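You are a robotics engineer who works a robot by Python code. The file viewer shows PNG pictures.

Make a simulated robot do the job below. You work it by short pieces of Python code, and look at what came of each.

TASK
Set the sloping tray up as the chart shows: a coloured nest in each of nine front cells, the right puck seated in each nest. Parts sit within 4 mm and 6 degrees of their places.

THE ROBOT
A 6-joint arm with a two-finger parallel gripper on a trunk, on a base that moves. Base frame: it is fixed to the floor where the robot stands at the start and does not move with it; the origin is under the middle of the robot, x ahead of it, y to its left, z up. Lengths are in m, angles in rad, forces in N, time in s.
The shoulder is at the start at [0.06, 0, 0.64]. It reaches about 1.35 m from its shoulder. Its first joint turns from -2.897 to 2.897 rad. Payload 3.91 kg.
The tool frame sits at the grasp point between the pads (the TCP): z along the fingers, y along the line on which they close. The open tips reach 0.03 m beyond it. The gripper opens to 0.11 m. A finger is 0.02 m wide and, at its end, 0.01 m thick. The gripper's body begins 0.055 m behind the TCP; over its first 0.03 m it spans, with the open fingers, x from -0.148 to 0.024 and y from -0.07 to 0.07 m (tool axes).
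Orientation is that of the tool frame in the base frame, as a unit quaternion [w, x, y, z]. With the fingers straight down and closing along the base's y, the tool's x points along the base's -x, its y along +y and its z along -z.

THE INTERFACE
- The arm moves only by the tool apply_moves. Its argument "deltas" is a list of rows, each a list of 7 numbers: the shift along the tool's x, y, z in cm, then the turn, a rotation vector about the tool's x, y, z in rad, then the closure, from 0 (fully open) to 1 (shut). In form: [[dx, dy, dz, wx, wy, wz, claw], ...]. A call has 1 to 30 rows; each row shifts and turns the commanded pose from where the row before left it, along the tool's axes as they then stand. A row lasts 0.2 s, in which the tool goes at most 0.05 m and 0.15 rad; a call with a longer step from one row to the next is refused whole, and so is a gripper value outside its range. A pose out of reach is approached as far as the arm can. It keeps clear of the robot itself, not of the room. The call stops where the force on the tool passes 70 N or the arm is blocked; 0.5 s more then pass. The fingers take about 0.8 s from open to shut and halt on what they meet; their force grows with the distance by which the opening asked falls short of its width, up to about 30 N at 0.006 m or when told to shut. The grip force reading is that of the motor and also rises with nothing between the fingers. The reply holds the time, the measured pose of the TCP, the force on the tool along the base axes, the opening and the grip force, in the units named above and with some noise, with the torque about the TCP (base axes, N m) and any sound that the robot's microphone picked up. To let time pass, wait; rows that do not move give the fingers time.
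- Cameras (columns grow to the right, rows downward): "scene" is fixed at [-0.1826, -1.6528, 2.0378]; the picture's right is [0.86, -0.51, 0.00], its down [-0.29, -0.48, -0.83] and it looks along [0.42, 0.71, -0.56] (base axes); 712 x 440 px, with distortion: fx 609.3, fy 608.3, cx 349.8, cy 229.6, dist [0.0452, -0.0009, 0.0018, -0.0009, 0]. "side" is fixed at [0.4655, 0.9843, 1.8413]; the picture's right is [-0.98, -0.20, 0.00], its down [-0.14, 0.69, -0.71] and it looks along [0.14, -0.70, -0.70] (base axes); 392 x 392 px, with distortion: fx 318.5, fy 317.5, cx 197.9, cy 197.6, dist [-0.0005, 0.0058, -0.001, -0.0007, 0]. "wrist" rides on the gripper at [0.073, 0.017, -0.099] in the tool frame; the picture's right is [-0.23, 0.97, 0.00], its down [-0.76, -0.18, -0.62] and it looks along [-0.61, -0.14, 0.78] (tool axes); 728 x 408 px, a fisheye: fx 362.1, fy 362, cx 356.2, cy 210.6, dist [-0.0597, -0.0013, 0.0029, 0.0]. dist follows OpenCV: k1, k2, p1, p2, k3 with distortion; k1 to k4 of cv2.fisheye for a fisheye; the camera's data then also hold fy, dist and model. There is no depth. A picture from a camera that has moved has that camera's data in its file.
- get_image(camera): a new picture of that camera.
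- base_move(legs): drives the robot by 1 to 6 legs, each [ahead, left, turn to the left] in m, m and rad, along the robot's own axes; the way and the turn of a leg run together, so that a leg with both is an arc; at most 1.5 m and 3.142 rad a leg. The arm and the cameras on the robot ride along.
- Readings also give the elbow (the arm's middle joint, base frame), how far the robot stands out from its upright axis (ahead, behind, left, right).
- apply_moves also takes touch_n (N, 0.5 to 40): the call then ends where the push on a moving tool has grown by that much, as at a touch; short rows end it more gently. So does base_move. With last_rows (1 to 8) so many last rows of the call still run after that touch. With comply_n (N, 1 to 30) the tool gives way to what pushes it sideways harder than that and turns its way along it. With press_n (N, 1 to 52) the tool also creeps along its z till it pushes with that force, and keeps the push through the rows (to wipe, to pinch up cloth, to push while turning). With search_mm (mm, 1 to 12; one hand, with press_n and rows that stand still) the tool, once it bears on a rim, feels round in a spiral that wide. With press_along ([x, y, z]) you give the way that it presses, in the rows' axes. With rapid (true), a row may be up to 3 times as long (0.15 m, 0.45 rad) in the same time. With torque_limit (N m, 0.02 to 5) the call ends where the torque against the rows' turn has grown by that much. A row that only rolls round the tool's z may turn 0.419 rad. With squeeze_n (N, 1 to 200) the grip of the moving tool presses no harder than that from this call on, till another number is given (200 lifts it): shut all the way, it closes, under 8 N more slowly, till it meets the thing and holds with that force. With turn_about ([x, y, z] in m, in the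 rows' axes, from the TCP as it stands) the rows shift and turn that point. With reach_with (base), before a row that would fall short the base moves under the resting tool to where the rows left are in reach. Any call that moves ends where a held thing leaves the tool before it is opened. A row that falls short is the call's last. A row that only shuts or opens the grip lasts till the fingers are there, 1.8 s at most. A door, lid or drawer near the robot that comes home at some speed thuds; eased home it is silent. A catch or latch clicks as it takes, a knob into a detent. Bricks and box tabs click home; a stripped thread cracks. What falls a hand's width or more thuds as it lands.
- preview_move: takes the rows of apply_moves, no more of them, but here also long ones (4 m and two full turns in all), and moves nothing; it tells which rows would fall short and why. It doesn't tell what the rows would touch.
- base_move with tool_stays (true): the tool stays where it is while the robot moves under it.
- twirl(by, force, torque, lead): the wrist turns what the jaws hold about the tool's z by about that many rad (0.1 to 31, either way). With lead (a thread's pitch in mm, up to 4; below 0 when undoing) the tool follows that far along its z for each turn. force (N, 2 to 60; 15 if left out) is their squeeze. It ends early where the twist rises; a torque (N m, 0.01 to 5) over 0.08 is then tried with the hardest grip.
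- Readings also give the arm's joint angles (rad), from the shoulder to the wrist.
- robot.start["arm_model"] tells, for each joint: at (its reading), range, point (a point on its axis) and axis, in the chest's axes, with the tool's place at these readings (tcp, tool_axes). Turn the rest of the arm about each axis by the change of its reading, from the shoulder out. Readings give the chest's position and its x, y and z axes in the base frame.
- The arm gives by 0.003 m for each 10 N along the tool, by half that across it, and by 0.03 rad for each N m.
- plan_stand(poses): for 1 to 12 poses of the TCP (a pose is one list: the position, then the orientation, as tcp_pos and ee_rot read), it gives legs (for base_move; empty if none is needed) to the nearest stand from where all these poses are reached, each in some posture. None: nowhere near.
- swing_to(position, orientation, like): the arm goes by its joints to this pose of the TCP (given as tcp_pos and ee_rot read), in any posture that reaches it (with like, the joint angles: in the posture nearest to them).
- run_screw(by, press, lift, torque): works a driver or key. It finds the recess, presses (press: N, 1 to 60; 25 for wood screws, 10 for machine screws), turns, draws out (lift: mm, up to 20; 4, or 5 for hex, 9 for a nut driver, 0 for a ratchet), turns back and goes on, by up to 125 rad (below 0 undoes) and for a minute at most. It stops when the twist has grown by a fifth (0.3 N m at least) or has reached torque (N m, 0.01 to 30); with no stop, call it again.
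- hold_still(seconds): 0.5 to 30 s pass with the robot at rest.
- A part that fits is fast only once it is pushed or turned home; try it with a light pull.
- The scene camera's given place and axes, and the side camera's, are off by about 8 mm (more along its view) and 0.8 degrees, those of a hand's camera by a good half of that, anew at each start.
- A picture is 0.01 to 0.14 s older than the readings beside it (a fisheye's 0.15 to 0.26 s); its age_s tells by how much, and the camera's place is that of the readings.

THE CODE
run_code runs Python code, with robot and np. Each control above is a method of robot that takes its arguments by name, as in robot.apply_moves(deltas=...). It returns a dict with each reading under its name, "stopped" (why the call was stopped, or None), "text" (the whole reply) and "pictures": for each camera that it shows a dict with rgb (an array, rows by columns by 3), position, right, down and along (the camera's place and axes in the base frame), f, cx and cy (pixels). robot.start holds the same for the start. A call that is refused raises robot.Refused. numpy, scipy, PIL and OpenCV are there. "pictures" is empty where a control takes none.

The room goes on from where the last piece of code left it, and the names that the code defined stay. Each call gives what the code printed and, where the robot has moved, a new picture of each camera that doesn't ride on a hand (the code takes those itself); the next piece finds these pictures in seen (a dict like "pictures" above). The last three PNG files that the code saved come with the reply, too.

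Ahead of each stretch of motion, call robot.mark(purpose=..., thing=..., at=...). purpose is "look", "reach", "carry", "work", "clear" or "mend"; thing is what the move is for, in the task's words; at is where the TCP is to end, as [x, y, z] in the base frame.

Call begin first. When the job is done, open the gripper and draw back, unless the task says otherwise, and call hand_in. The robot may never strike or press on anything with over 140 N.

Request:
begin()

```text
The code runs in /workdir/runs/start0.
time: 0.0
tcp_pos: [0.0591, -0.6255, 1.1928]
ee_rot: [-0.001, 0.001, 1.0, 0.001]
ft_force: [1.2, -0.5, -0.5]
torque: [-0.04, 0.01, -0.05]
gripper_width: 0.11
gripper_force: 0.1
joint angles: [1.574, 0.093, 0.0, 1.239, 0.0, 1.808, -1.573]
elbow: [0.0606, -0.1048, 1.226]
robot x, y, heading: [0.0004, -0.0011, 0.001]
stands out: [0.305, 0.305, 0.305, 0.695]
chest position: [0.0616, -0.0009, 0.6393]
chest axes: [[1.0, 0.0, -0.0009], [0.0, 1.0, 0.0024], [0.0009, -0.0024, 1.0]]
at 0 s; pictures: scene, side
```

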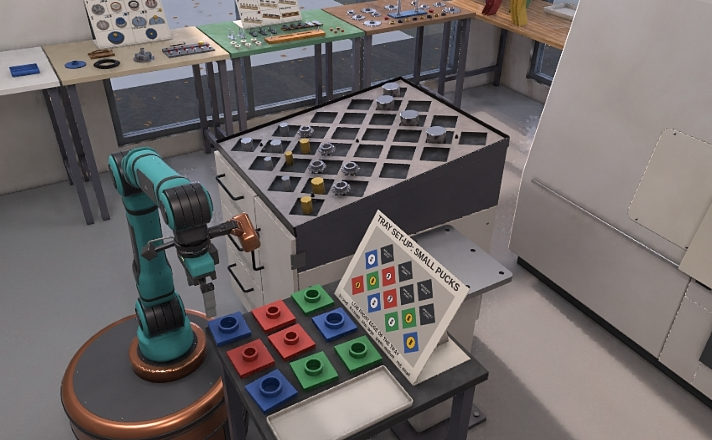

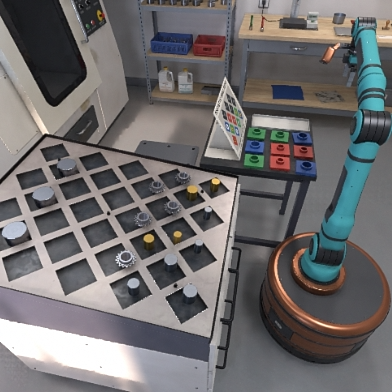

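```python
import numpy as np, cv2
from PIL import Image
print(robot.start.keys())
print(robot.start['arm_model'])
print(robot.start['text'])
P={}
for c in ['scene','side','wrist']:
    r=robot.get_image(camera=c)
    print(r.keys(), r['text'])
    p=r['pictures'][c]; P[c]=p
    print({k:v for k,v in p.items() if k!='rgb'})
def save(name,rgb,box=None,s=1):
    im=Image.fromarray(rgb)
    if box: im=im.crop(box)
    im=im.resize((int(im.width*s),int(im.height*s)),Image.LANCZOS)
    im.save(name)
save('a.png',P['scene']['rgb'],(190,190,500,440),4)
save('b.png',P['side']['rgb'],None,3)
save('c.png',P['wrist']['rgb'],None,2)
```

```text
dict_keys(['stopped', 'text', 'time', 'tcp_pos', 'ee_rot', 'ft_force', 'torque', 'gripper_width', 'gripper_force', 'joint angles', 'elbow', 'robot x, y, heading', 'stands out', 'chest position', 'chest axes', 'pictures', 'arm_model'])
{'at': [1.57359, 0.0925, 0.0, 1.23866, -0.00035, 1.80764, -1.57254], 'range': [[-2.86234, 2.86234], [-1.46608, 2.05949], [0.0, 0.0], [0.03491, 2.56563], [-2.86234, 2.86234], [-2.00713, 2.00713], [-3.00197, 3.00197]], 'point': [[-0.0005, 0.0012, -0.1494], [-0.0006, 0.0016, 0.0006], [-0.0008, -0.0144, 0.1777], [-0.0014, -0.0978, 0.5868], [-0.002, -0.2567, 0.6737], [-0.003, -0.618, 0.7629], [-0.003, -0.6184, 0.6929]], 'axis': [[0.0009, -0.0024, -1.0], [1.0, -0.0027, 0.001], [0.0, 0.0, 0.0], [1.0, -0.0027, 0.001], [-0.0029, -0.9708, 0.2397], [1.0, -0.0028, 0.0006], [0.0006, -0.0052, -1.0]], 'slides': [False, False, False, False, False, False, False], 'tcp': [-0.0029, -0.6191, 0.5579], 'tool_axes': [[-1.0, 0.001, -0.0006], [0.001, 1.0, -0.0052], [0.0006, -0.0052, -1.0]]}
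time: 0.0
tcp_pos: [0.0591, -0.6255, 1.1928]
ee_rot: [-0.001, 0.001, 1.0, 0.001]
ft_force: [1.2, -0.5, -0.5]
torque: [-0.04, 0.01, -0.05]
gripper_width: 0.11
gripper_force: 0.1
joint angles: [1.574, 0.093, 0.0, 1.239, 0.0, 1.808, -1.573]
elbow: [0.0606, -0.1048, 1.226]
robot x, y, heading: [0.0004, -0.0011, 0.001]
stands out: [0.305, 0.305, 0.305, 0.695]
chest position: [0.0616, -0.0009, 0.6393]
chest axes: [[1.0, 0.0, -0.0009], [0.0, 1.0, 0.0024], [0.0009, -0.0024, 1.0]]
dict_keys(['stopped', 'text', 'taken', 'pictures']) taken
{'position': array([-0.1826, -1.6528,  2.0378]), 'right': array([ 0.8594, -0.5114,  0.    ]), 'down': array([-0.2867, -0.4818, -0.8281]), 'along': array([ 0.4234,  0.7116, -0.5606]), 'f': 609.3, 'cx': 349.8, 'cy': 229.6, 'fy': 608.3, 'dist': array([ 0.0452, -0.0009,  0.0018, -0.0009,  0.    ]), 'model': 'radial', 'age_s': 0.045}
dict_keys(['stopped', 'text', 'taken', 'pictures']) taken
{'position': array([0.4655, 0.9843, 1.8413]), 'right': array([-0.9798, -0.2001,  0.    ]), 'down': array([-0.1405,  0.6879, -0.712 ]), 'along': array([ 0.1425, -0.6977, -0.7021]), 'f': 318.5, 'cx': 197.9, 'cy': 197.6, 'fy': 317.5, 'dist': array([-0.0005,  0.0058, -0.001 , -0.0007,  0.    ]), 'model': 'radial', 'age_s': 0.045}
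dict_keys(['stopped', 'text', 'taken', 'pictures']) taken
{'position': array([-0.014 , -0.6082,  1.2912]), 'right': array([ 2.275e-01,  9.738e-01, -7.000e-04]), 'down': array([ 0.7626, -0.1777,  0.622 ]), 'along': array([ 0.6056, -0.1421, -0.783 ]), 'f': 362.1, 'cx': 356.2, 'cy': 210.6, 'fy': 362.0, 'dist': array([-0.0597, -0.0013,  0.0029,  0.    ]), 'model': 'fisheye', 'age_s': 0.169}
at 0 s; pictures: a.png, b.png, c.png
```

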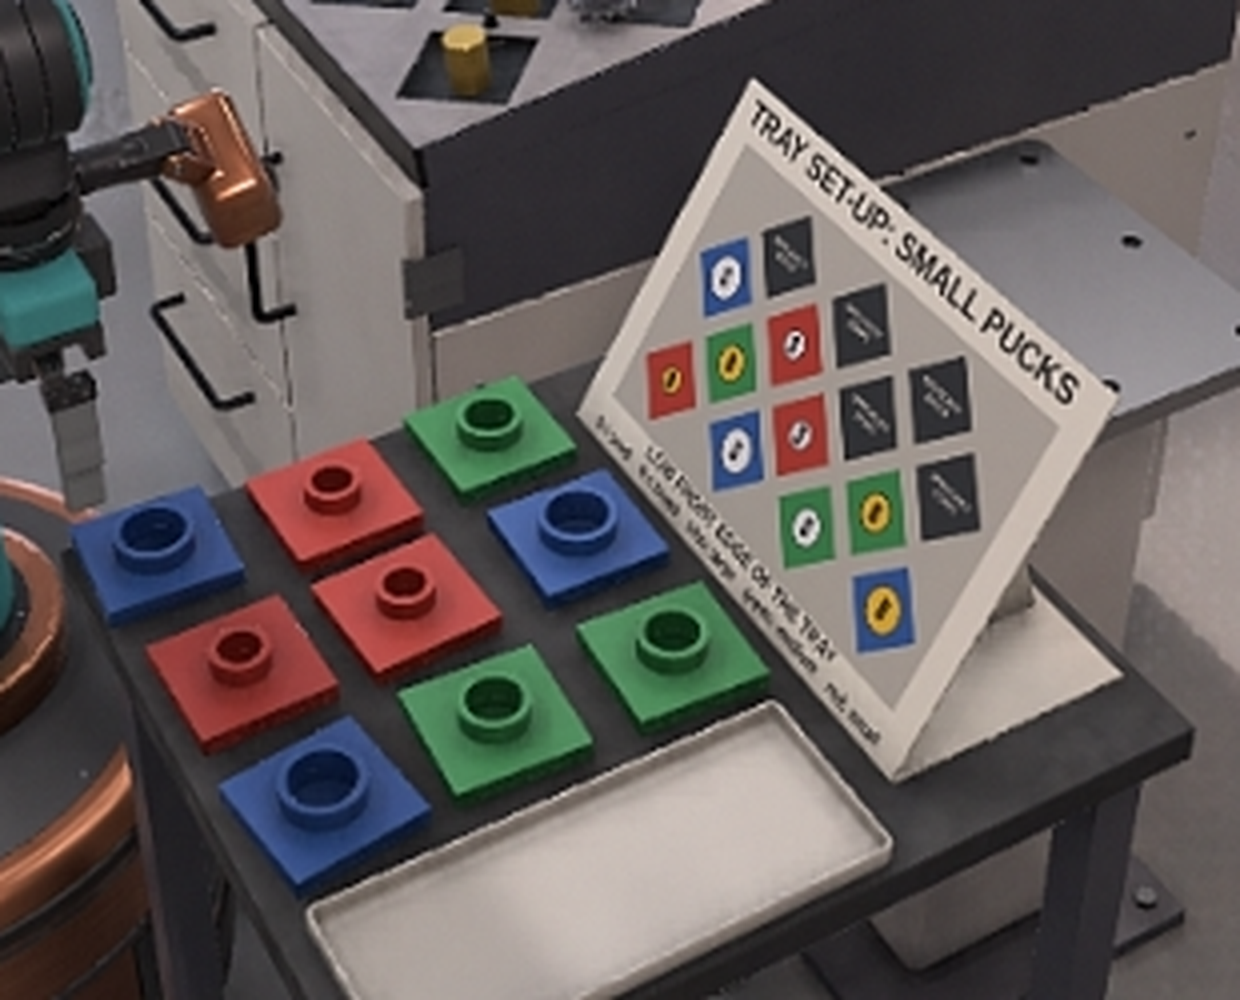

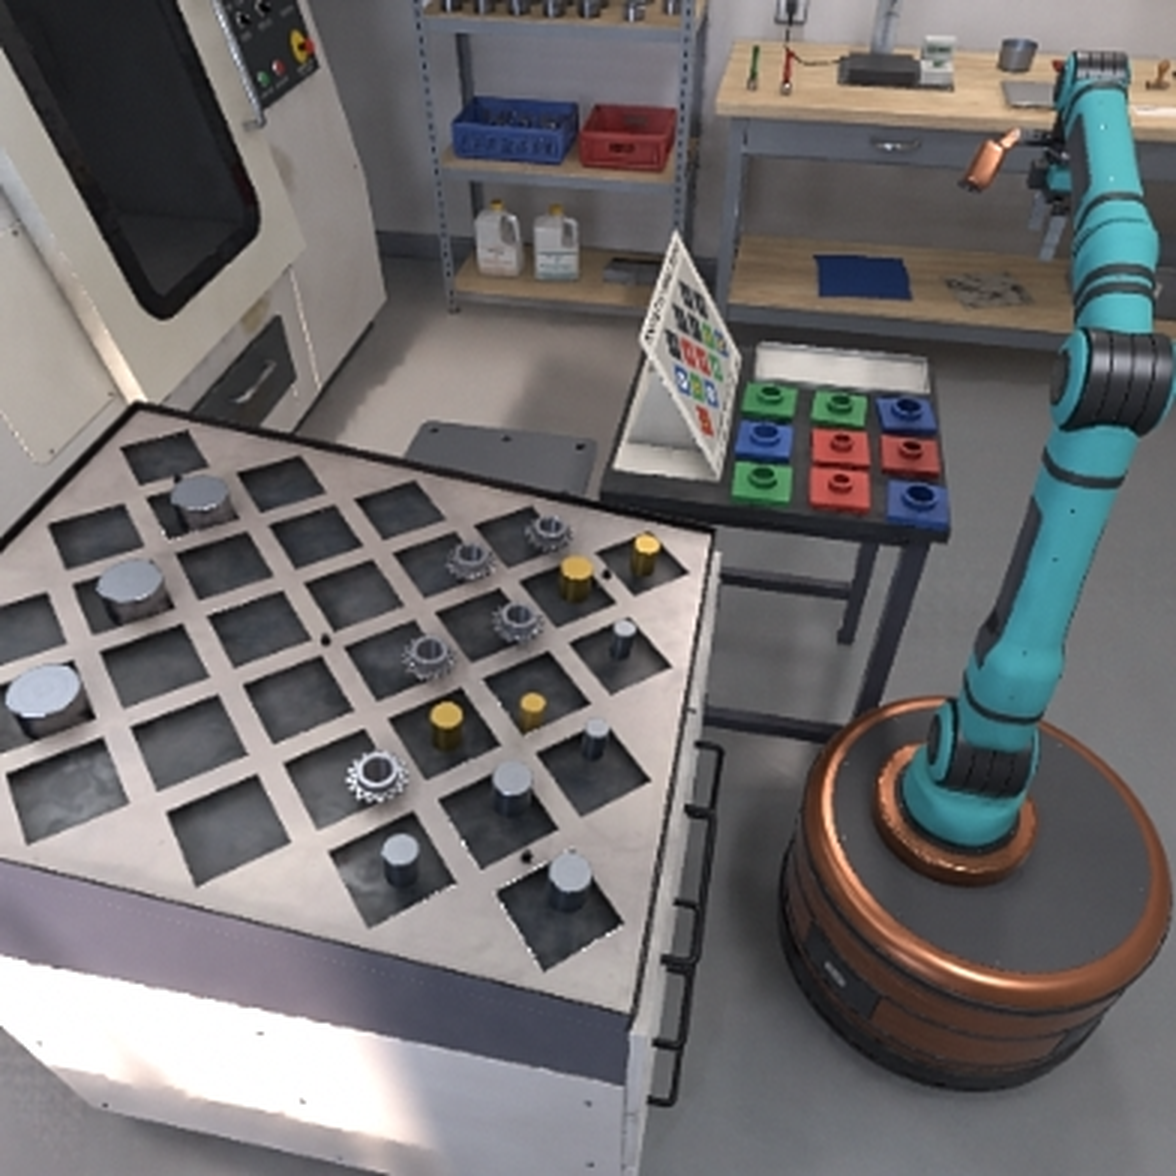

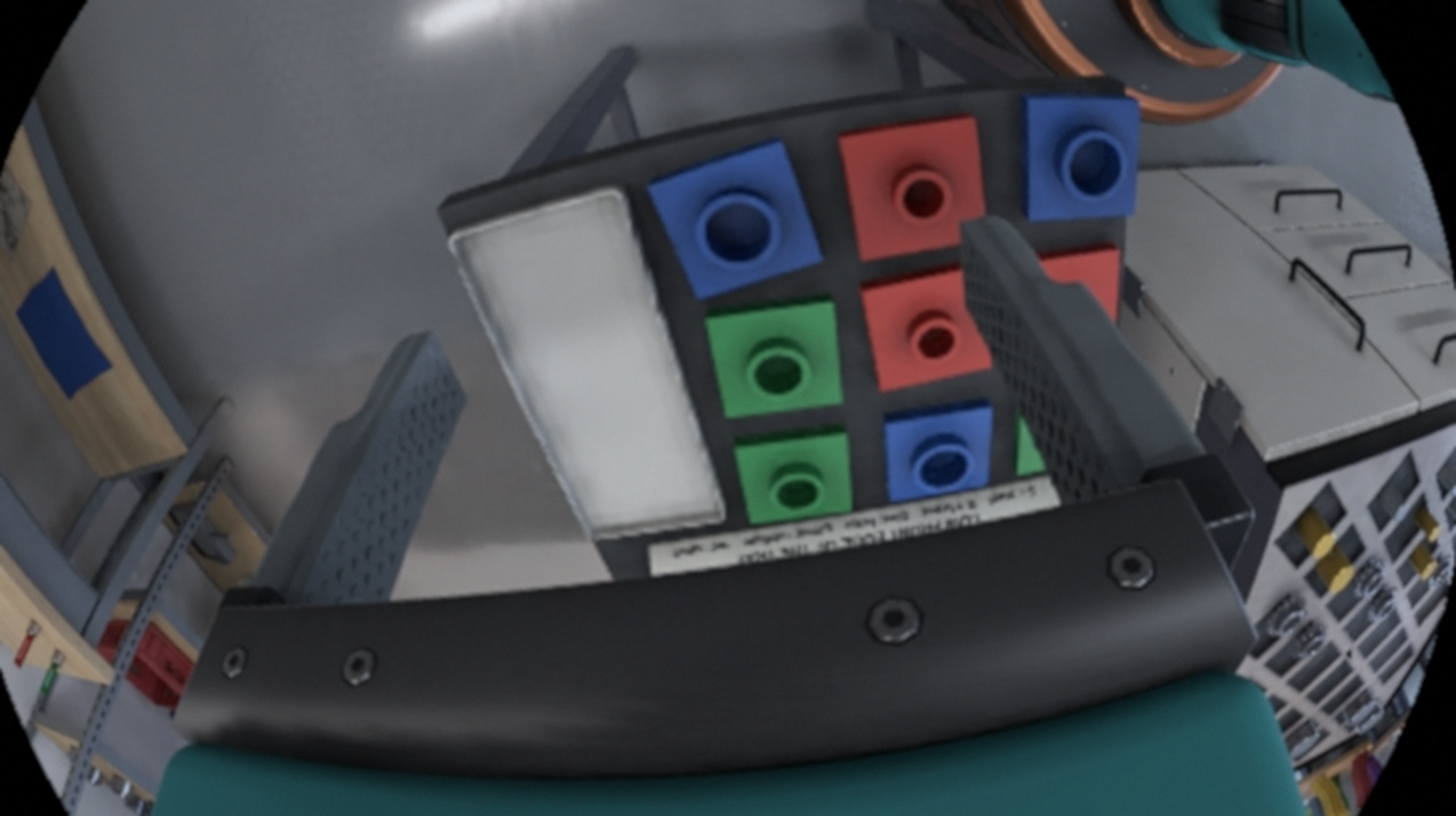

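```python
def grab(c,n=1):
    ps=[robot.get_image(camera=c)['pictures'][c] for i in range(n)]
    p=dict(ps[-1]); p['rgb']=np.clip(np.mean([q['rgb'].astype(float) for q in ps],0)+.5,0,255).astype(np.uint8)
    return p
S0=grab('scene',12); D0=grab('side',12); W0=grab('wrist',8)
src=np.float32([[190+752/4,190+80/4],[190+1122/4,190+400/4],[190+897/4,190+778/4],[190+578/4,190+413/4]])-0.5
dst=np.float32([[0,0],[1200,0],[1200,900],[0,900]])
H=cv2.getPerspectiveTransform(src,dst)
Image.fromarray(cv2.warpPerspective(S0['rgb'],H,(1200,900),flags=cv2.INTER_LANCZOS4)).save('a.png')
save('b.png',S0['rgb'],(200,65,520,245),4.5)
save('c.png',D0['rgb'],(0,120,260,350),5)
```

```text
at 0 s; pictures: a.png, b.png, c.png
```

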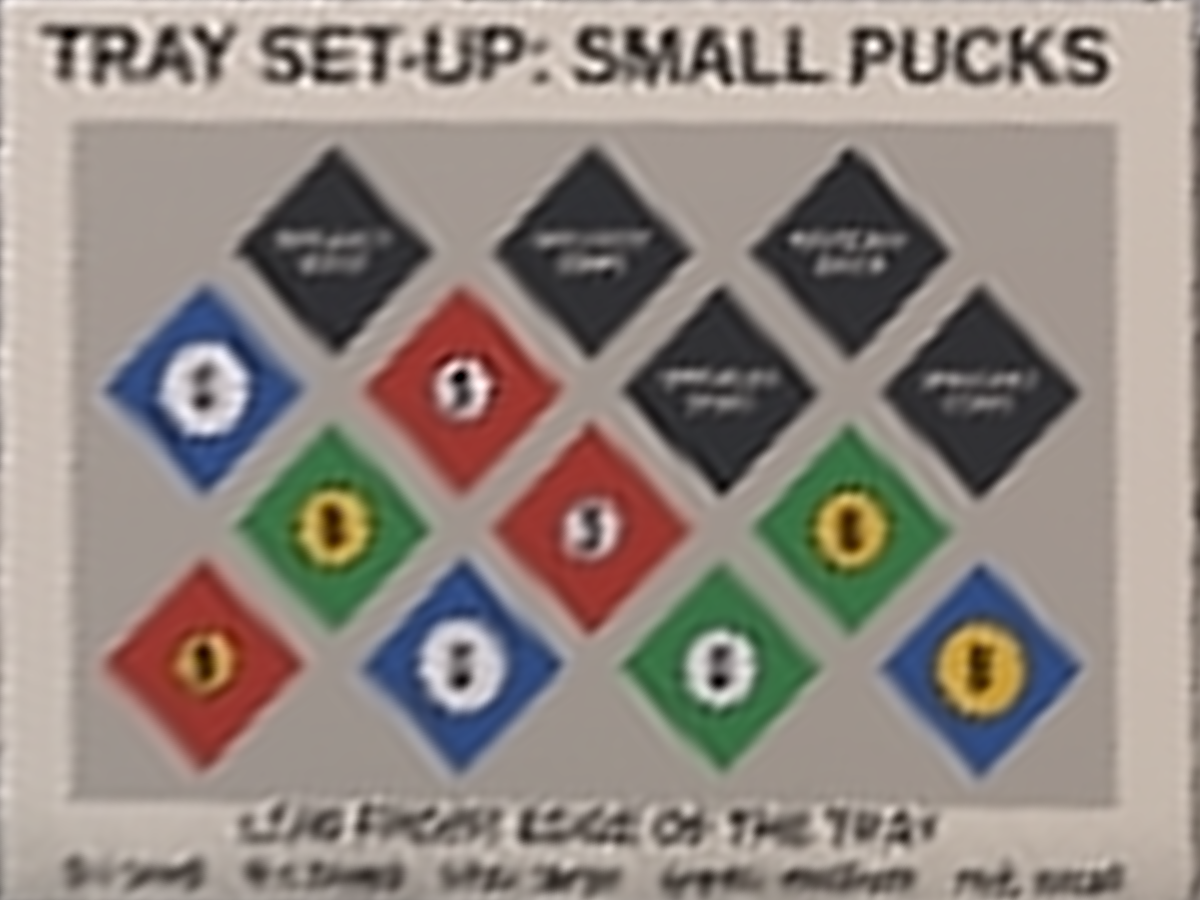

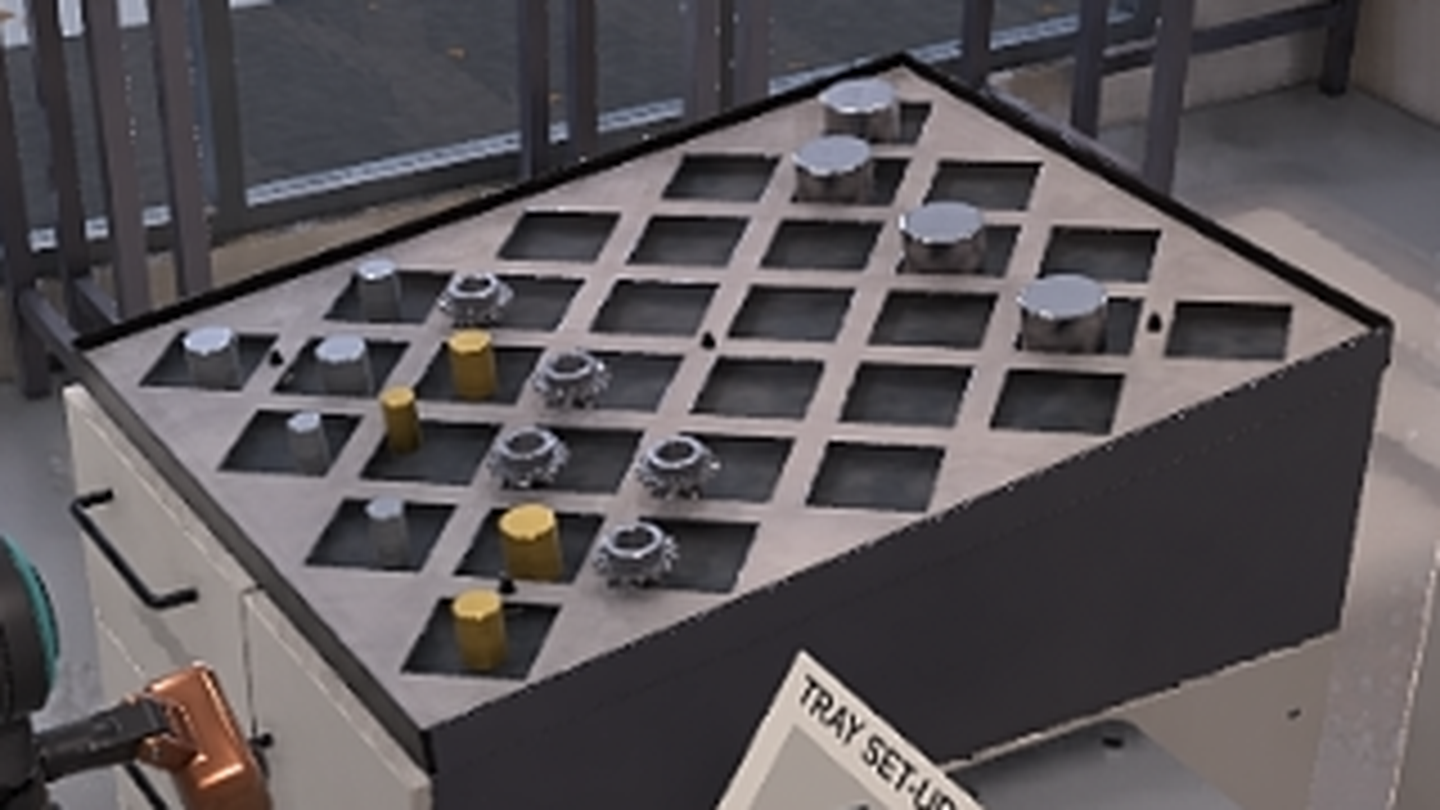

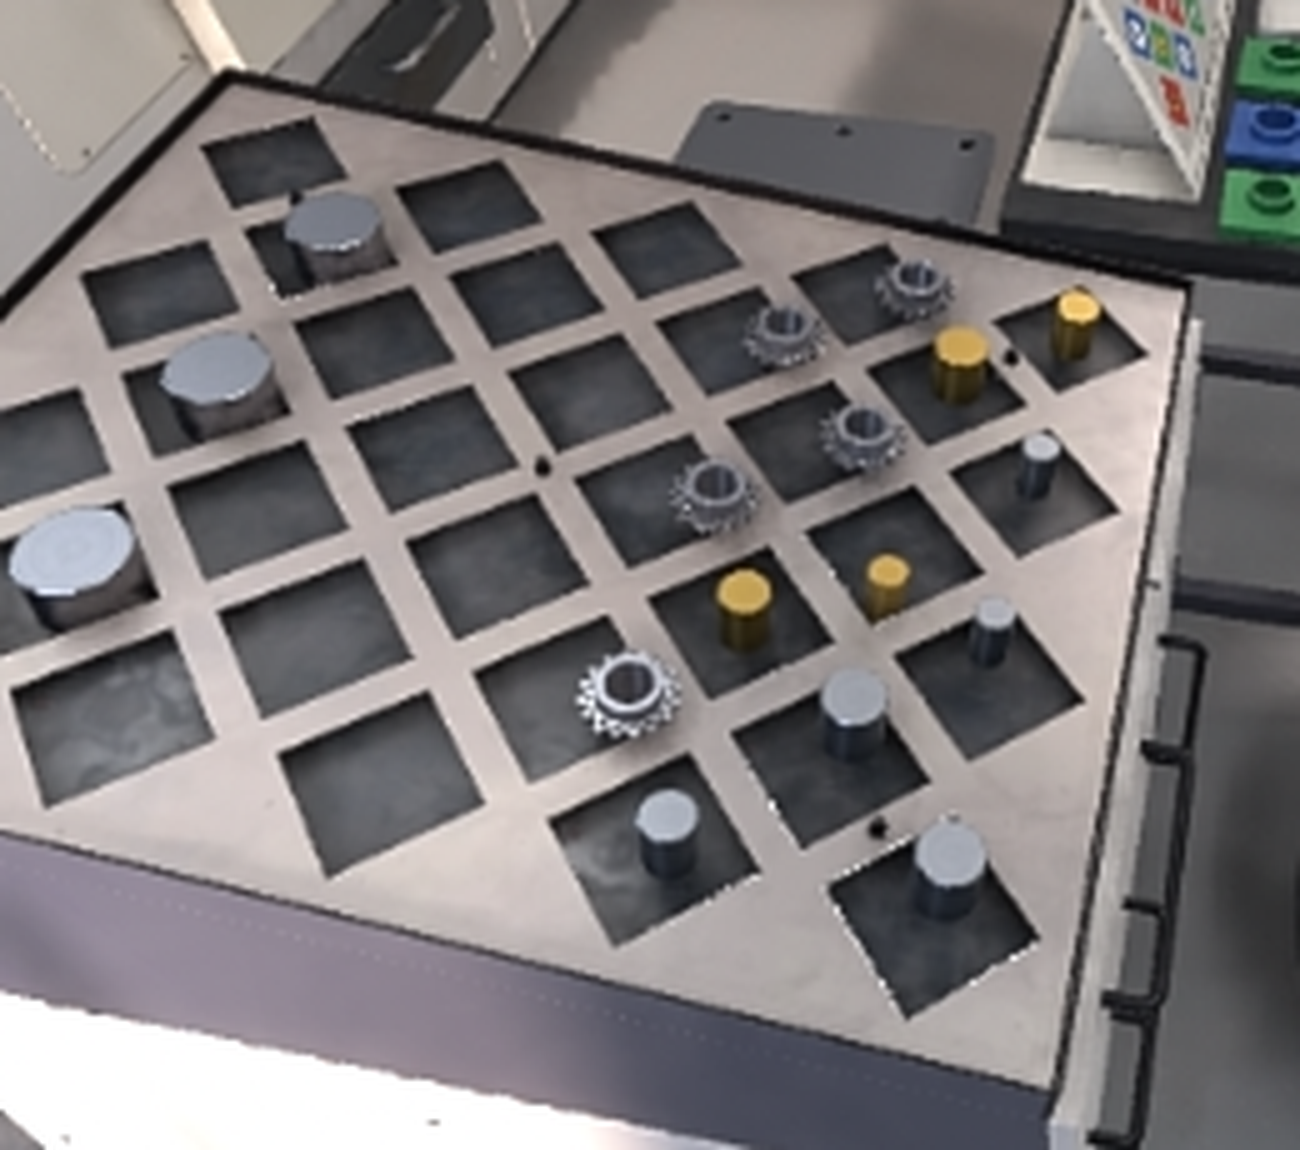

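```python
from scipy.spatial.transform import Rotation as Rot
from scipy.optimize import least_squares
def camR(p):
    R=np.array([p['right'],p['down'],p['along']],float).T
    u,s,vt=np.linalg.svd(R); return u@vt
def Kof(p): return np.array([[p['f'],0,p['cx']],[0,p['fy'],p['cy']],[0,0,1.]])
def projc(p,Xc):
    Xc=np.atleast_2d(Xc)
    if p['model']=='fisheye':
        r=np.hypot(Xc[:,0],Xc[:,1]); th=np.arctan2(r,Xc[:,2]); k=p['dist']
        td=th*(1+k[0]*th**2+k[1]*th**4+k[2]*th**6+k[3]*th**8)
        s=td/np.maximum(r,1e-12)
        return np.c_[p['f']*Xc[:,0]*s+p['cx'],p['fy']*Xc[:,1]*s+p['cy']]
    x=Xc[:,0]/Xc[:,2]; y=Xc[:,1]/Xc[:,2]; k1,k2,p1,p2,k3=p['dist']; r2=x*x+y*y
    f=1+k1*r2+k2*r2**2+k3*r2**3
    return np.c_[p['f']*(x*f+2*p1*x*y+p2*(r2+2*x*x))+p['cx'],p['fy']*(y*f+p1*(r2+2*y*y)+2*p2*x*y)+p['cy']]
def proj(p,X):
    return projc(p,(np.atleast_2d(X)-p['position'])@camR(p))
def ray(p,uv):
    uv=np.atleast_2d(np.array(uv,float))
    if p['model']=='fisheye':
        x=(uv[:,0]-p['cx'])/p['f']; y=(uv[:,1]-p['cy'])/p['fy']; td=np.hypot(x,y); th=td.copy(); k=p['dist']
        for i in range(12):
            f=th*(1+k[0]*th**2+k[1]*th**4+k[2]*th**6)-td; th-=f/(1+3*k[0]*th**2+5*k[1]*th**4+7*k[2]*th**6)
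        s=np.sin(th)/np.maximum(td,1e-12); d=np.c_[x*s,y*s,np.cos(th)]
    else:
        q=cv2.undistortPoints(uv.reshape(-1,1,2),Kof(p),np.array(p['dist'])).reshape(-1,2); d=np.c_[q,np.ones(len(q))]; d/=np.linalg.norm(d,axis=1)[:,None]
    return d@camR(p).T
def tri(obs):
    A=np.zeros((3,3)); b=np.zeros(3)
    for p,uv in obs:
        d=ray(p,uv)[0]; M=np.eye(3)-np.outer(d,d); A+=M; b+=M@p['position']
    X=np.linalg.solve(A,b)
    return X,[np.round(proj(p,X)[0]-uv,1) for p,uv in obs]
def onplane(p,uv,o,n):
    d=ray(p,uv); t=((np.array(o)-p['position'])@n)/(d@n); return p['position']+d*t[:,None]
sb=lambda x,y:np.array([200+x/4.5-.5,65+y/4.5-.5])
sc=lambda x,y:np.array([x/5-.5,120+y/5-.5])
np.set_printoptions(precision=4,suppress=True,linewidth=160)
pairs={'A0 front':((140,386),(1040,938)),'A0 left':((182,334),(908,1018)),'A0 back':((283,334),(828,886)),
'A3 front':((402,672),(1148,352)),'A3 right':((528,678),(1087,287)),'A3 back':((560,604),(994,321)),
'G3 back':((1292,305),(202,151)),'G3 right':((1284,359),(313,118)),'G3 front':((1165,356),(347,175)),
'E0 back':((620,212),(277,756)),'E0 left':((520,210),(329,878)),'E0 front':((498,258),(484,802)),
'corner FR':((428,732),(1190,287)),'corner BR':((1388,320),(228,70)),'corner FL':((78,347),(1052,1095)),
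'pA0':((210,341),(950,852)),'pA1':((306,422),(993,614)),'pA2':((386,509),(1040,448)),'pA3':((478,603),(1077,305)),
'pB0':((342,350),(855,695)),'pB1':((399,398),(888,572)),'pB2':((528,521),(961,346)),'pC0':((376,270),(667,814)),'pC1':((472,342),(745,592))}
for k,(a,b) in pairs.items(): print(k,*tri([(S0,sb(*a)),(D0,sc(*b))]))
sa=lambda x,y:np.array([190+x/4-.5,190+y/4-.5]); sd=lambda x,y:np.array([x/3-.5,y/3-.5]); sw=lambda x,y:np.array([x/2-.5,y/2-.5])
nests={'b1':((155,530),(920,493),(1092,165)),'r1':((239,650),(911,449),(922,195)),'b2':((322,783),(907,405),(738,230)),
'r2':((332,482),(841,483),None),'r3':((405,584),(842,441),(934,341)),'g1':((494,700),(840,403),(777,372)),
'g2':((489,414),(763,475),None),'b3':((577,515),(766,432),(942,466)),'g3':((672,634),(769,393),(797,492))}
for k,(a,b,c) in nests.items():
    print(k,*tri([(S0,sa(*a)),(D0,sd(*b))]), tri([(S0,sa(*a)),(D0,sd(*b)),(W0,sw(*c))]) if c else '')
for k,(a,b) in {'chTL':((752,80),(640,340)),'chTR':((1122,400),(675,230)),'chBL':((578,413),(718,480)),'chBR':((897,778),(742,355)),'wt1':((308,912),(930,394)),'wt2':((778,703),(752,386))}.items():
    print(k,*tri([(S0,sa(*a)),(D0,sd(*b))]))
```

```text
A0 front [0.5376 0.5233 0.9099] [array([-2.2,  0.7]), array([-2.7, -1.4])]
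A0 left [0.6057 0.591  0.9163] [array([-2.3,  0.8]), array([-3. , -1.7])]
A0 back [0.6756 0.522  0.9258] [array([-2.8,  1.2]), array([-3.5, -2.1])]
A3 front [ 0.538  -0.0229  0.9036] [array([-1.2,  0.5]), array([-0.9, -0.5])]
A3 right [ 0.6063 -0.0917  0.9109] [array([-2.3,  1.2]), array([-1.7, -1. ])]
A3 back [ 0.6751 -0.0209  0.9191] [array([-1.7,  1. ]), array([-1.4, -0.9])]
G3 back [ 1.4058 -0.0263  0.9953] [array([-2. ,  2.5]), array([-2.1, -2.1])]
G3 right [ 1.336  -0.0973  0.9915] [array([-1.9,  2.3]), array([-1.8, -1.9])]
G3 front [ 1.2661 -0.028   0.9851] [array([-1.5,  1.8]), array([-1.5, -1.5])]
E0 back [1.0372 0.5231 0.9637] [array([-2.2,  1.9]), array([-3.3, -2.4])]
E0 left [0.9649 0.5928 0.9574] [array([-2.1,  1.6]), array([-3.2, -2.2])]
E0 front [0.9006 0.5203 0.9487] [array([-2.5,  1.7]), array([-3.3, -2.3])]
corner FR [ 0.5139 -0.1124  0.9072] [array([-1.7,  0.8]), array([-1.2, -0.7])]
corner BR [ 1.4269 -0.1217  1.0158] [array([-1.7,  2.3]), array([-1.7, -1.8])]
corner FL [0.5142 0.6181 0.9152] [array([-2.4,  0.6]), array([-3.1, -1.7])]
pA0 [0.5993 0.4983 0.9494] [array([-2.1,  0.8]), array([-2.6, -1.4])]
pA1 [0.6095 0.3118 0.9481] [array([-2. ,  0.9]), array([-2.1, -1.2])]
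pA2 [0.6054 0.1447 0.945 ] [array([-1.8,  0.9]), array([-1.6, -0.9])]
pA3 [ 0.603  -0.0251  0.9455] [array([-1.5,  0.8]), array([-1.2, -0.7])]
pB0 [0.6854 0.4026 0.9581] [array([-2.1,  1.1]), array([-2.5, -1.5])]
pB1 [0.6896 0.2955 0.9564] [array([-2.1,  1.1]), array([-2.2, -1.4])]
pB2 [0.6875 0.0528 0.9543] [array([-1.7,  1. ]), array([-1.4, -0.9])]
pC0 [0.7741 0.5174 0.969 ] [array([-2.1,  1.2]), array([-2.8, -1.8])]
pC1 [0.7819 0.3395 0.9668] [array([-2.3,  1.4]), array([-2.6, -1.8])]
b1 [ 0.1838 -0.3583  0.8385] [array([ 0.1, -0. ]), array([0.1, 0. ])] (array([ 0.1794, -0.3645,  0.8346]), [array([-0.4,  2.8]), array([ 0.7, -0. ]), array([3.9, 5.2])])
r1 [ 0.192  -0.4925  0.8319] [array([ 0.5, -0.1]), array([0.3, 0.1])] (array([ 0.188 , -0.4996,  0.8292]), [array([0.3, 2.8]), array([ 0.9, -0.2]), array([4.6, 4.3])])
b2 [ 0.1935 -0.6302  0.8341] [array([ 1.5, -0.5]), array([0.7, 0.2])] (array([ 0.1894, -0.6343,  0.8321]), [array([0.7, 1.8]), array([1.3, 0.2]), array([3. , 4.9])])
r2 [ 0.3146 -0.3692  0.8318] [array([-0.4,  0.1]), array([-0.2, -0.1])] 
r3 [ 0.3146 -0.4931  0.832 ] [array([-0.1,  0. ]), array([-0.1, -0. ])] (array([ 0.3115, -0.5001,  0.8288]), [array([0.1, 2.8]), array([ 0.4, -0.2]), array([4. , 3.3])])
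g1 [ 0.3193 -0.6197  0.8298] [array([ 0.3, -0.1]), array([0.1, 0.1])] (array([ 0.3156, -0.6272,  0.8273]), [array([0.4, 2.9]), array([ 0.8, -0.2]), array([4.4, 3.5])])
g2 [ 0.4478 -0.3626  0.8341] [array([-0.7,  0.3]), array([-0.4, -0.2])] 
b3 [ 0.4515 -0.4938  0.8325] [array([-0.4,  0.2]), array([-0.2, -0.1])] (array([ 0.4489, -0.499 ,  0.8285]), [array([-0.3,  2.6]), array([0.2, 0. ]), array([2.8, 3.4])])
g3 [ 0.4532 -0.628   0.8292] [array([ 0.4, -0.2]), array([0.2, 0.1])] (array([ 0.4503, -0.6336,  0.8259]), [array([0.6, 2.3]), array([0.7, 0.1]), array([3. , 3.3])])
chTL [ 0.6728 -0.3702  1.065 ] [array([-1.2,  0.8]), array([-0.7, -0.6])]
chTR [ 0.6751 -0.7946  1.0596] [array([-0.6,  0.5]), array([-0.3, -0.2])]
chBL [ 0.5229 -0.3682  0.8071] [array([-0.4,  0.2]), array([-0.2, -0.1])]
chBR [ 0.5204 -0.796   0.808 ] [array([-0.4,  0.2]), array([-0.2, -0.1])]
wt1 [ 0.1466 -0.7049  0.8181] [array([ 0.6, -0.2]), array([0.3, 0.1])]
wt2 [ 0.4919 -0.6959  0.8003] [array([-1. ,  0.5]), array([-0.4, -0.3])]
at 0 s; pictures: none, as the robot has not moved
```

```python
for i in range(4):
    p=robot.get_image(camera='wrist')['pictures']['wrist']; print(p['position'],p['right'],p['along'])
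st=robot.start
def q2R(q): return Rot.from_quat([q[1],q[2],q[3],q[0]]).as_matrix()
Rt=q2R(st['ee_rot']); print(st['tcp_pos'],st['ee_rot'])
print(Rt.T@(W0['position']-st['tcp_pos']),(Rt.T@camR(W0)).T)
save('a.png',W0['rgb'],(300,20,600,290),4.5)
save('b.png',S0['rgb'],(200,275,400,425),7)
save('c.png',D0['rgb'],(230,110,330,185),12)
```

```text
[-0.014  -0.6082  1.2912] [ 0.2275  0.9738 -0.0007] [ 0.6056 -0.1421 -0.783 ]
[-0.014  -0.6082  1.2912] [ 0.2275  0.9738 -0.0007] [ 0.6056 -0.1421 -0.783 ]
[-0.014  -0.6082  1.2912] [ 0.2275  0.9738 -0.0007] [ 0.6056 -0.1421 -0.783 ]
[-0.014  -0.6082  1.2912] [ 0.2275  0.9738 -0.0007] [ 0.6056 -0.1421 -0.783 ]
[0.0591, -0.6255, 1.1928] [-0.001, 0.001, 1.0, 0.001]
[ 0.0733  0.0174 -0.0982] [[-0.2256  0.9742  0.0022]
 [-0.7617 -0.1749 -0.6239]
 [-0.6074 -0.1424  0.7815]]
at 0 s; pictures: a.png, b.png, c.png
```

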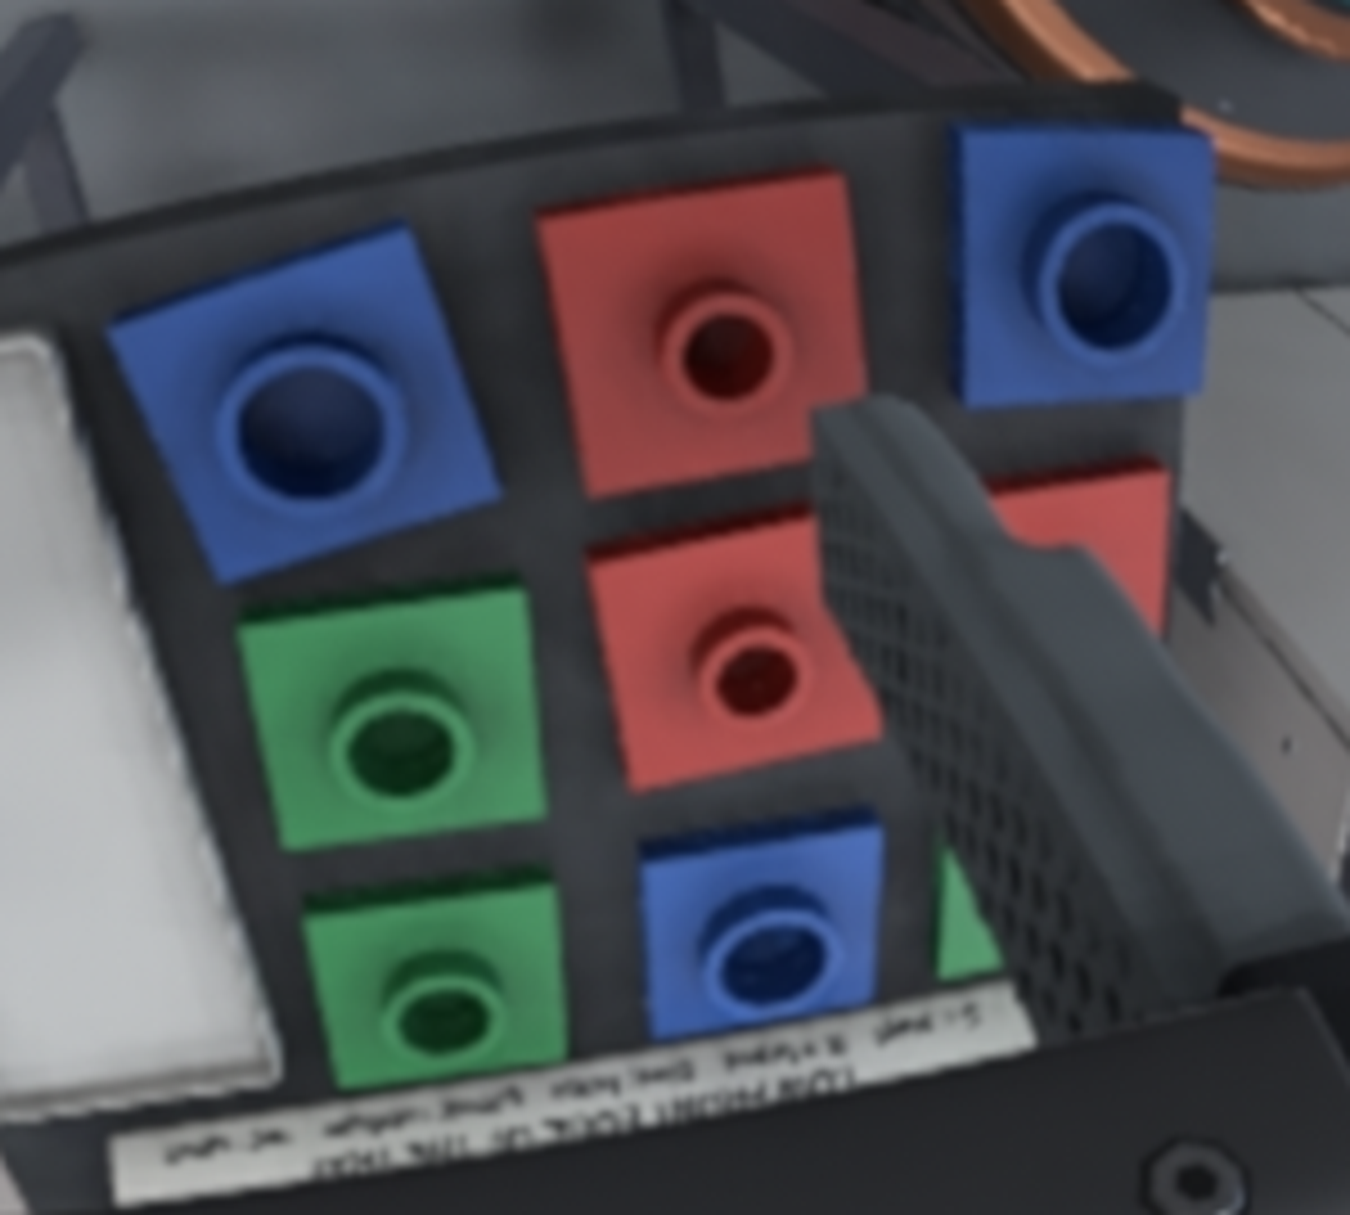

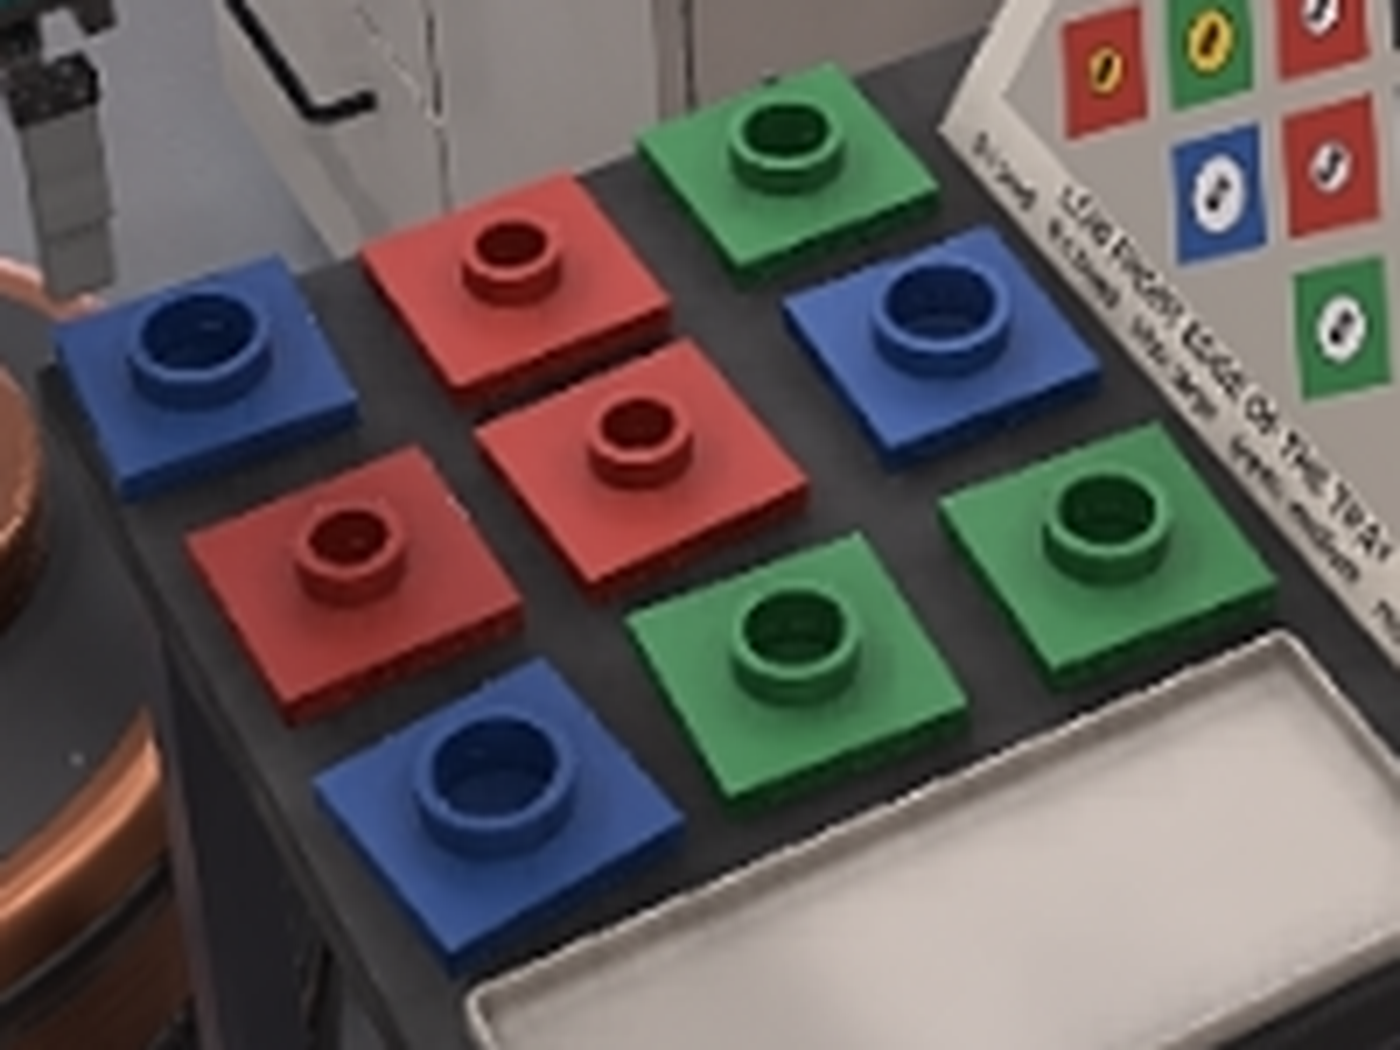

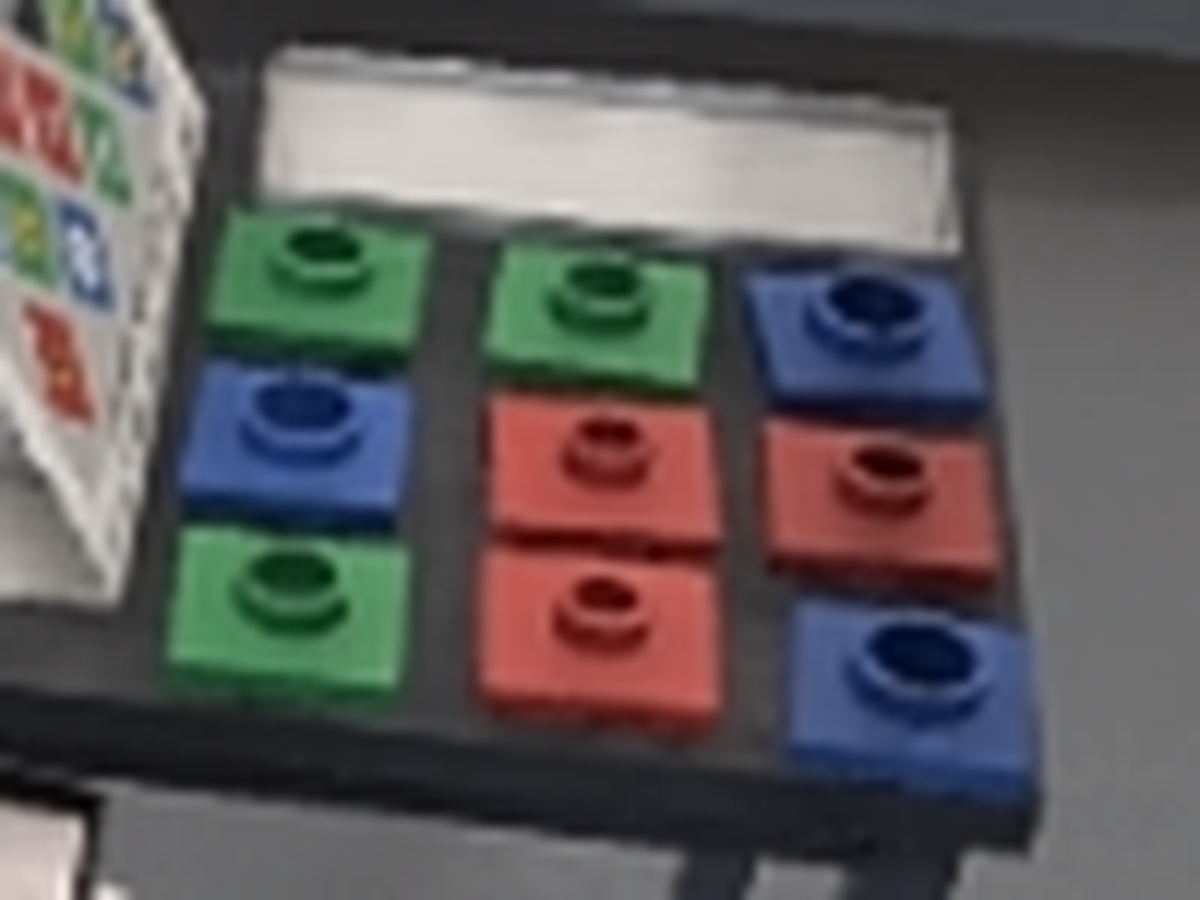

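```python
from scipy import ndimage as ndi
import copy
PR={}; PRI={}
def addp(k,v,s): PR[k]=np.array(v,float); PRI[k]=(np.array(v,float),np.array(s,float)*np.ones(len(v)))
addp('S',[0]*6,[.009]*3+[.006]*3); addp('D',[0]*6,[.009]*3+[.006]*3); addp('W',[0]*6,[.005]*3+[.003]*3)
addp('tray',[0.606,0.522,0.917,0,0.104],[.05,.05,.05,.05,.05])   # centre of A0 at the grid's top, yaw, slope
addp('grid',[0.182,0.069],[.01,.01])
addp('cart',[0.812],[.05])       # z of plate top
addp('nest',[0.047,0.018],[.01,.01])   # half side, collar height
addp('rin',[0.014,0.017,0.021],[.005]*3)
addp('puck',[0.033,0.0125,0.016,0.02],[.02,.005,.005,.005])  # top above grid, radii
NX={'b1':(0.1838,-0.3583),'r1':(0.192,-0.4925),'b2':(0.1935,-0.6302),'r2':(0.3146,-0.3692),'r3':(0.3146,-0.4931),'g1':(0.3193,-0.6197),'g2':(0.4478,-0.3626),'b3':(0.4515,-0.4938),'g3':(0.4532,-0.628)}
for k,v in NX.items(): addp(k,[v[0],v[1],0],[.05,.05,.5])
SZ={'r':0,'g':1,'b':2}
PK={'A0':2,'A1':0,'A2':0,'A3':1,'B0':2,'B1':0,'B2':2,'C0':1,'C1':1}
def trayF(Q):
    t=Q['tray']; R=Rot.from_euler('z',t[3]).as_matrix()@Rot.from_euler('y',-t[4]).as_matrix(); return t[:3],R
def cellUV(Q,c):
    i=ord(c[0])-65; j=int(c[1]); p=Q['grid'][0]; return np.array([i*p/2,-j*p-(i%2)*p/2,0])
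def cellP(Q,c):
    o,R=trayF(Q); return o+R@cellUV(Q,c)
CELLS=[chr(65+i)+str(j) for i in range(9) for j in range(4-i%2)]
for c in PK:
    X=tri([(S0,sb(*pairs['p'+c][0])),(D0,sc(*pairs['p'+c][1]))])[0]; o,R=trayF(PR); addp('p'+c,(R.T@(X-o)-cellUV(PR,c))[:2],[.05,.05])
def sq(t):  # t in [0,4): unit square outline, counter-clockwise
    C=np.array([[1,-1],[1,1],[-1,1],[-1,-1],[1,-1.]]); i=np.floor(t).astype(int)%4; f=(t-np.floor(t))[:,None]; return C[i]*(1-f)+C[i+1]*f
def rz2(a): return np.array([[np.cos(a),-np.sin(a)],[np.sin(a),np.cos(a)]])
def circ(t): return np.c_[np.cos(t*np.pi/2),np.sin(t*np.pi/2)]
def curve(Q,f,t,TF=None):
    k,n=f[0],f[1]
    if k in('cell','ptop','tplate','tring'):
        o,R=TF or trayF(Q)
        if k=='cell': xy=sq(t)@rz2(np.pi/4).T*Q['grid'][1]/2**.5; z=0; c=n
        elif k=='ptop': xy=circ(t)*Q['puck'][1+PK[n]]+Q['p'+n]; z=Q['puck'][0]; c=n
        elif k=='tplate': v=Q['n'+n]; xy=sq(t)@rz2(np.pi/4+v[2]).T*Q['nest'][0]+v[:2]; z=Q['tz'][0]; c=n
        elif k=='tring': v=Q['n'+n]; xy=circ(t)*Q['rin'][SZ[f[2]]]+v[:2]; z=Q['tz'][0]+Q['nest'][1]; c=n
        return o+(np.c_[xy,np.full(len(t),z)]+cellUV(Q,c))@R.T
    v=Q[n]
    if k=='plate': return np.c_[sq(t)@rz2(v[2]).T*Q['nest'][0]+v[:2],np.full(len(t),Q['cart'][0])]
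    if k=='ring': return np.c_[circ(t)*Q['rin'][SZ[n[0]]]+v[:2],np.full(len(t),Q['cart'][0]+Q['nest'][1])]
IM={}
def addim(name,p,cam,feats): IM[name]=dict(p=p,cam=cam,feats=feats,R=camR(p),obs=[])
def camof(Q,im):
    d=Q[im['cam']]; R=im['R']@Rot.from_rotvec(d[:3]).as_matrix(); pos=im['p']['position']+im['R']@d[3:]
    if 'e' in im: e=Q[im['e']]; R=Rot.from_rotvec(e[:3]).as_matrix()@R; pos=pos+e[3:]
    return pos,R
def fixed(p,cam,Q=None):
    pos,R=camof(Q or PR,dict(p=p,cam=cam,R=camR(p))); q=dict(p); q.update(position=pos,right=R[:,0],down=R[:,1],along=R[:,2]); return q
def pj(Q,im,X,cr=None):
    pos,R=cr or camof(Q,im); return projc(im['p'],(X-pos)@R)
addim('S0',S0,'S',[]); addim('D0',D0,'D',[]); addim('W0',W0,'W',[])
# first: hand-picked points
s7=lambda x,y:np.array([200+x/7-.5,275+y/7-.5]); w45=lambda x,y:np.array([300+x/4.5-.5,20+y/4.5-.5]); d12=lambda x,y:np.array([230+x/12-.5,110+y/12-.5])
pts=[]
tc={'back':0,'left':1,'front':2,'right':3}
for k,(a,b) in pairs.items():
    if k[0] in 'AGE':
        c,w=k.split(); c=c.replace('G','I'); pts+=[('S0',('cell',c),tc[w],sb(*a)),('D0',('cell',c),tc[w],sc(*b))]
# plate corners: t=0 (+x,-y), 1 (+x,+y), 2 (-x,+y), 3 (-x,-y)
cs={'b1':[(358,398),(275,255),(52,323),(123,485)],'r1':[(523,603),(416,446),(185,540),(287,708)],'b2':[(685,818),(541,657),(313,786),(452,953)],
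'r2':[(671,300),(569,173),(360,252),(455,391)],'r3':[(808,484),(686,339),(474,430),(588,586)],'g1':[(968,706),(858,533),(626,620),(729,799)],
'g2':[(940,187),(832,61),(636,139),(739,269)],'b3':[(1101,368),(990,226),(783,302),(891,449)],'g3':[(1277,579),(1155,422),(938,501),(1054,672)]}
for k,v in cs.items():
    for t,a in enumerate(v): pts.append(('S0',('plate',k),t,s7(*a)))
cw={'b2':[(222,585),(501,495),(408,225),(106,329)],'r1':[(590,499),None,(843,174),(536,217)],'b1':[(967,408),(1201,392),(1214,131),(957,127)],'g1':[(284,851),(546,815),(525,589),(238,627)]}
for k,v in cw.items():
    for t,a in enumerate(v):
        if a: pts.append(('W0',('plate',k),t,w45(*a)))
cd={'g2':[(183,525),(166,668),(398,690),(411,545)],'r2':[(484,545),(479,692),(719,712),(715,563)],'b1':[(795,598),(789,745),(1032,772),(1028,625)],'g3':[(230,210),(205,328),(410,358),(432,236)],'b2':[(742,268),(772,393),(987,402),(953,277)]}
for k,v in cd.items():
    for t,a in enumerate(v): pts.append(('D0',('plate',k),t,d12(*a)))
def pack(keys): return np.concatenate([PR[k] for k in keys])
def unpack(x,keys):
    Q=dict(PR); i=0
    for k in keys: n=len(PR[k]); Q[k]=x[i:i+n]; i+=n
    return Q
def prior(Q,keys): return np.concatenate([(Q[k]-PRI[k][0])/PRI[k][1] for k in keys])
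keys=list(PR)
def res(x):
    Q=unpack(x,keys); return np.r_[np.concatenate([(pj(Q,IM[i],curve(Q,f,np.array([float(t)])))[0]-uv)/.5 for i,f,t,uv in pts]),prior(Q,keys)]
r=least_squares(res,pack(keys),x_scale=.01); PR.update(unpack(r.x,keys))
print(np.std(r.fun[:2*len(pts)])*.5,np.abs(r.fun[:2*len(pts)]).max()*.5)
for k in PR: print(k,PR[k])
```

```text
0.3334448104446084 1.321327284692643
S [-0.0055 -0.0037 -0.0084  0.0011  0.0016  0.001 ]
D [ 0.0028  0.0021  0.0113  0.001  -0.0017 -0.0023]
W [-0.0023 -0.0035 -0.0013  0.0006  0.0001  0.0003]
tray [ 0.5996  0.5154  0.9052 -0.0015  0.121 ]
grid [0.1827 0.0694]
cart [0.814]
nest [0.0493 0.018 ]
rin [0.014 0.017 0.021]
puck [0.033  0.0125 0.016  0.02  ]
b1 [ 0.1738 -0.3685 -0.0466]
r1 [ 0.1829 -0.5067  0.0182]
b2 [ 0.1845 -0.6386  0.1312]
r2 [ 0.3054 -0.3845  0.0205]
r3 [ 0.3047 -0.5064  0.0489]
g1 [ 0.3089 -0.6333 -0.0576]
g2 [ 0.4382 -0.3764  0.0168]
b3 [ 0.4437 -0.5047 -0.0245]
g3 [ 0.4425 -0.6389 -0.0439]
pA0 [-0.0033 -0.0237]
pA1 [ 0.0067 -0.0282]
pA2 [ 0.0023 -0.0133]
pA3 [-0.0001 -0.0011]
pB0 [-0.0077 -0.0284]
pB1 [-0.0037  0.0465]
pB2 [-0.006  -0.0142]
pC0 [-0.0094 -0.0046]
pC1 [-0.0019 -0.0005]
at 0 s; pictures: none, as the robot has not moved
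```

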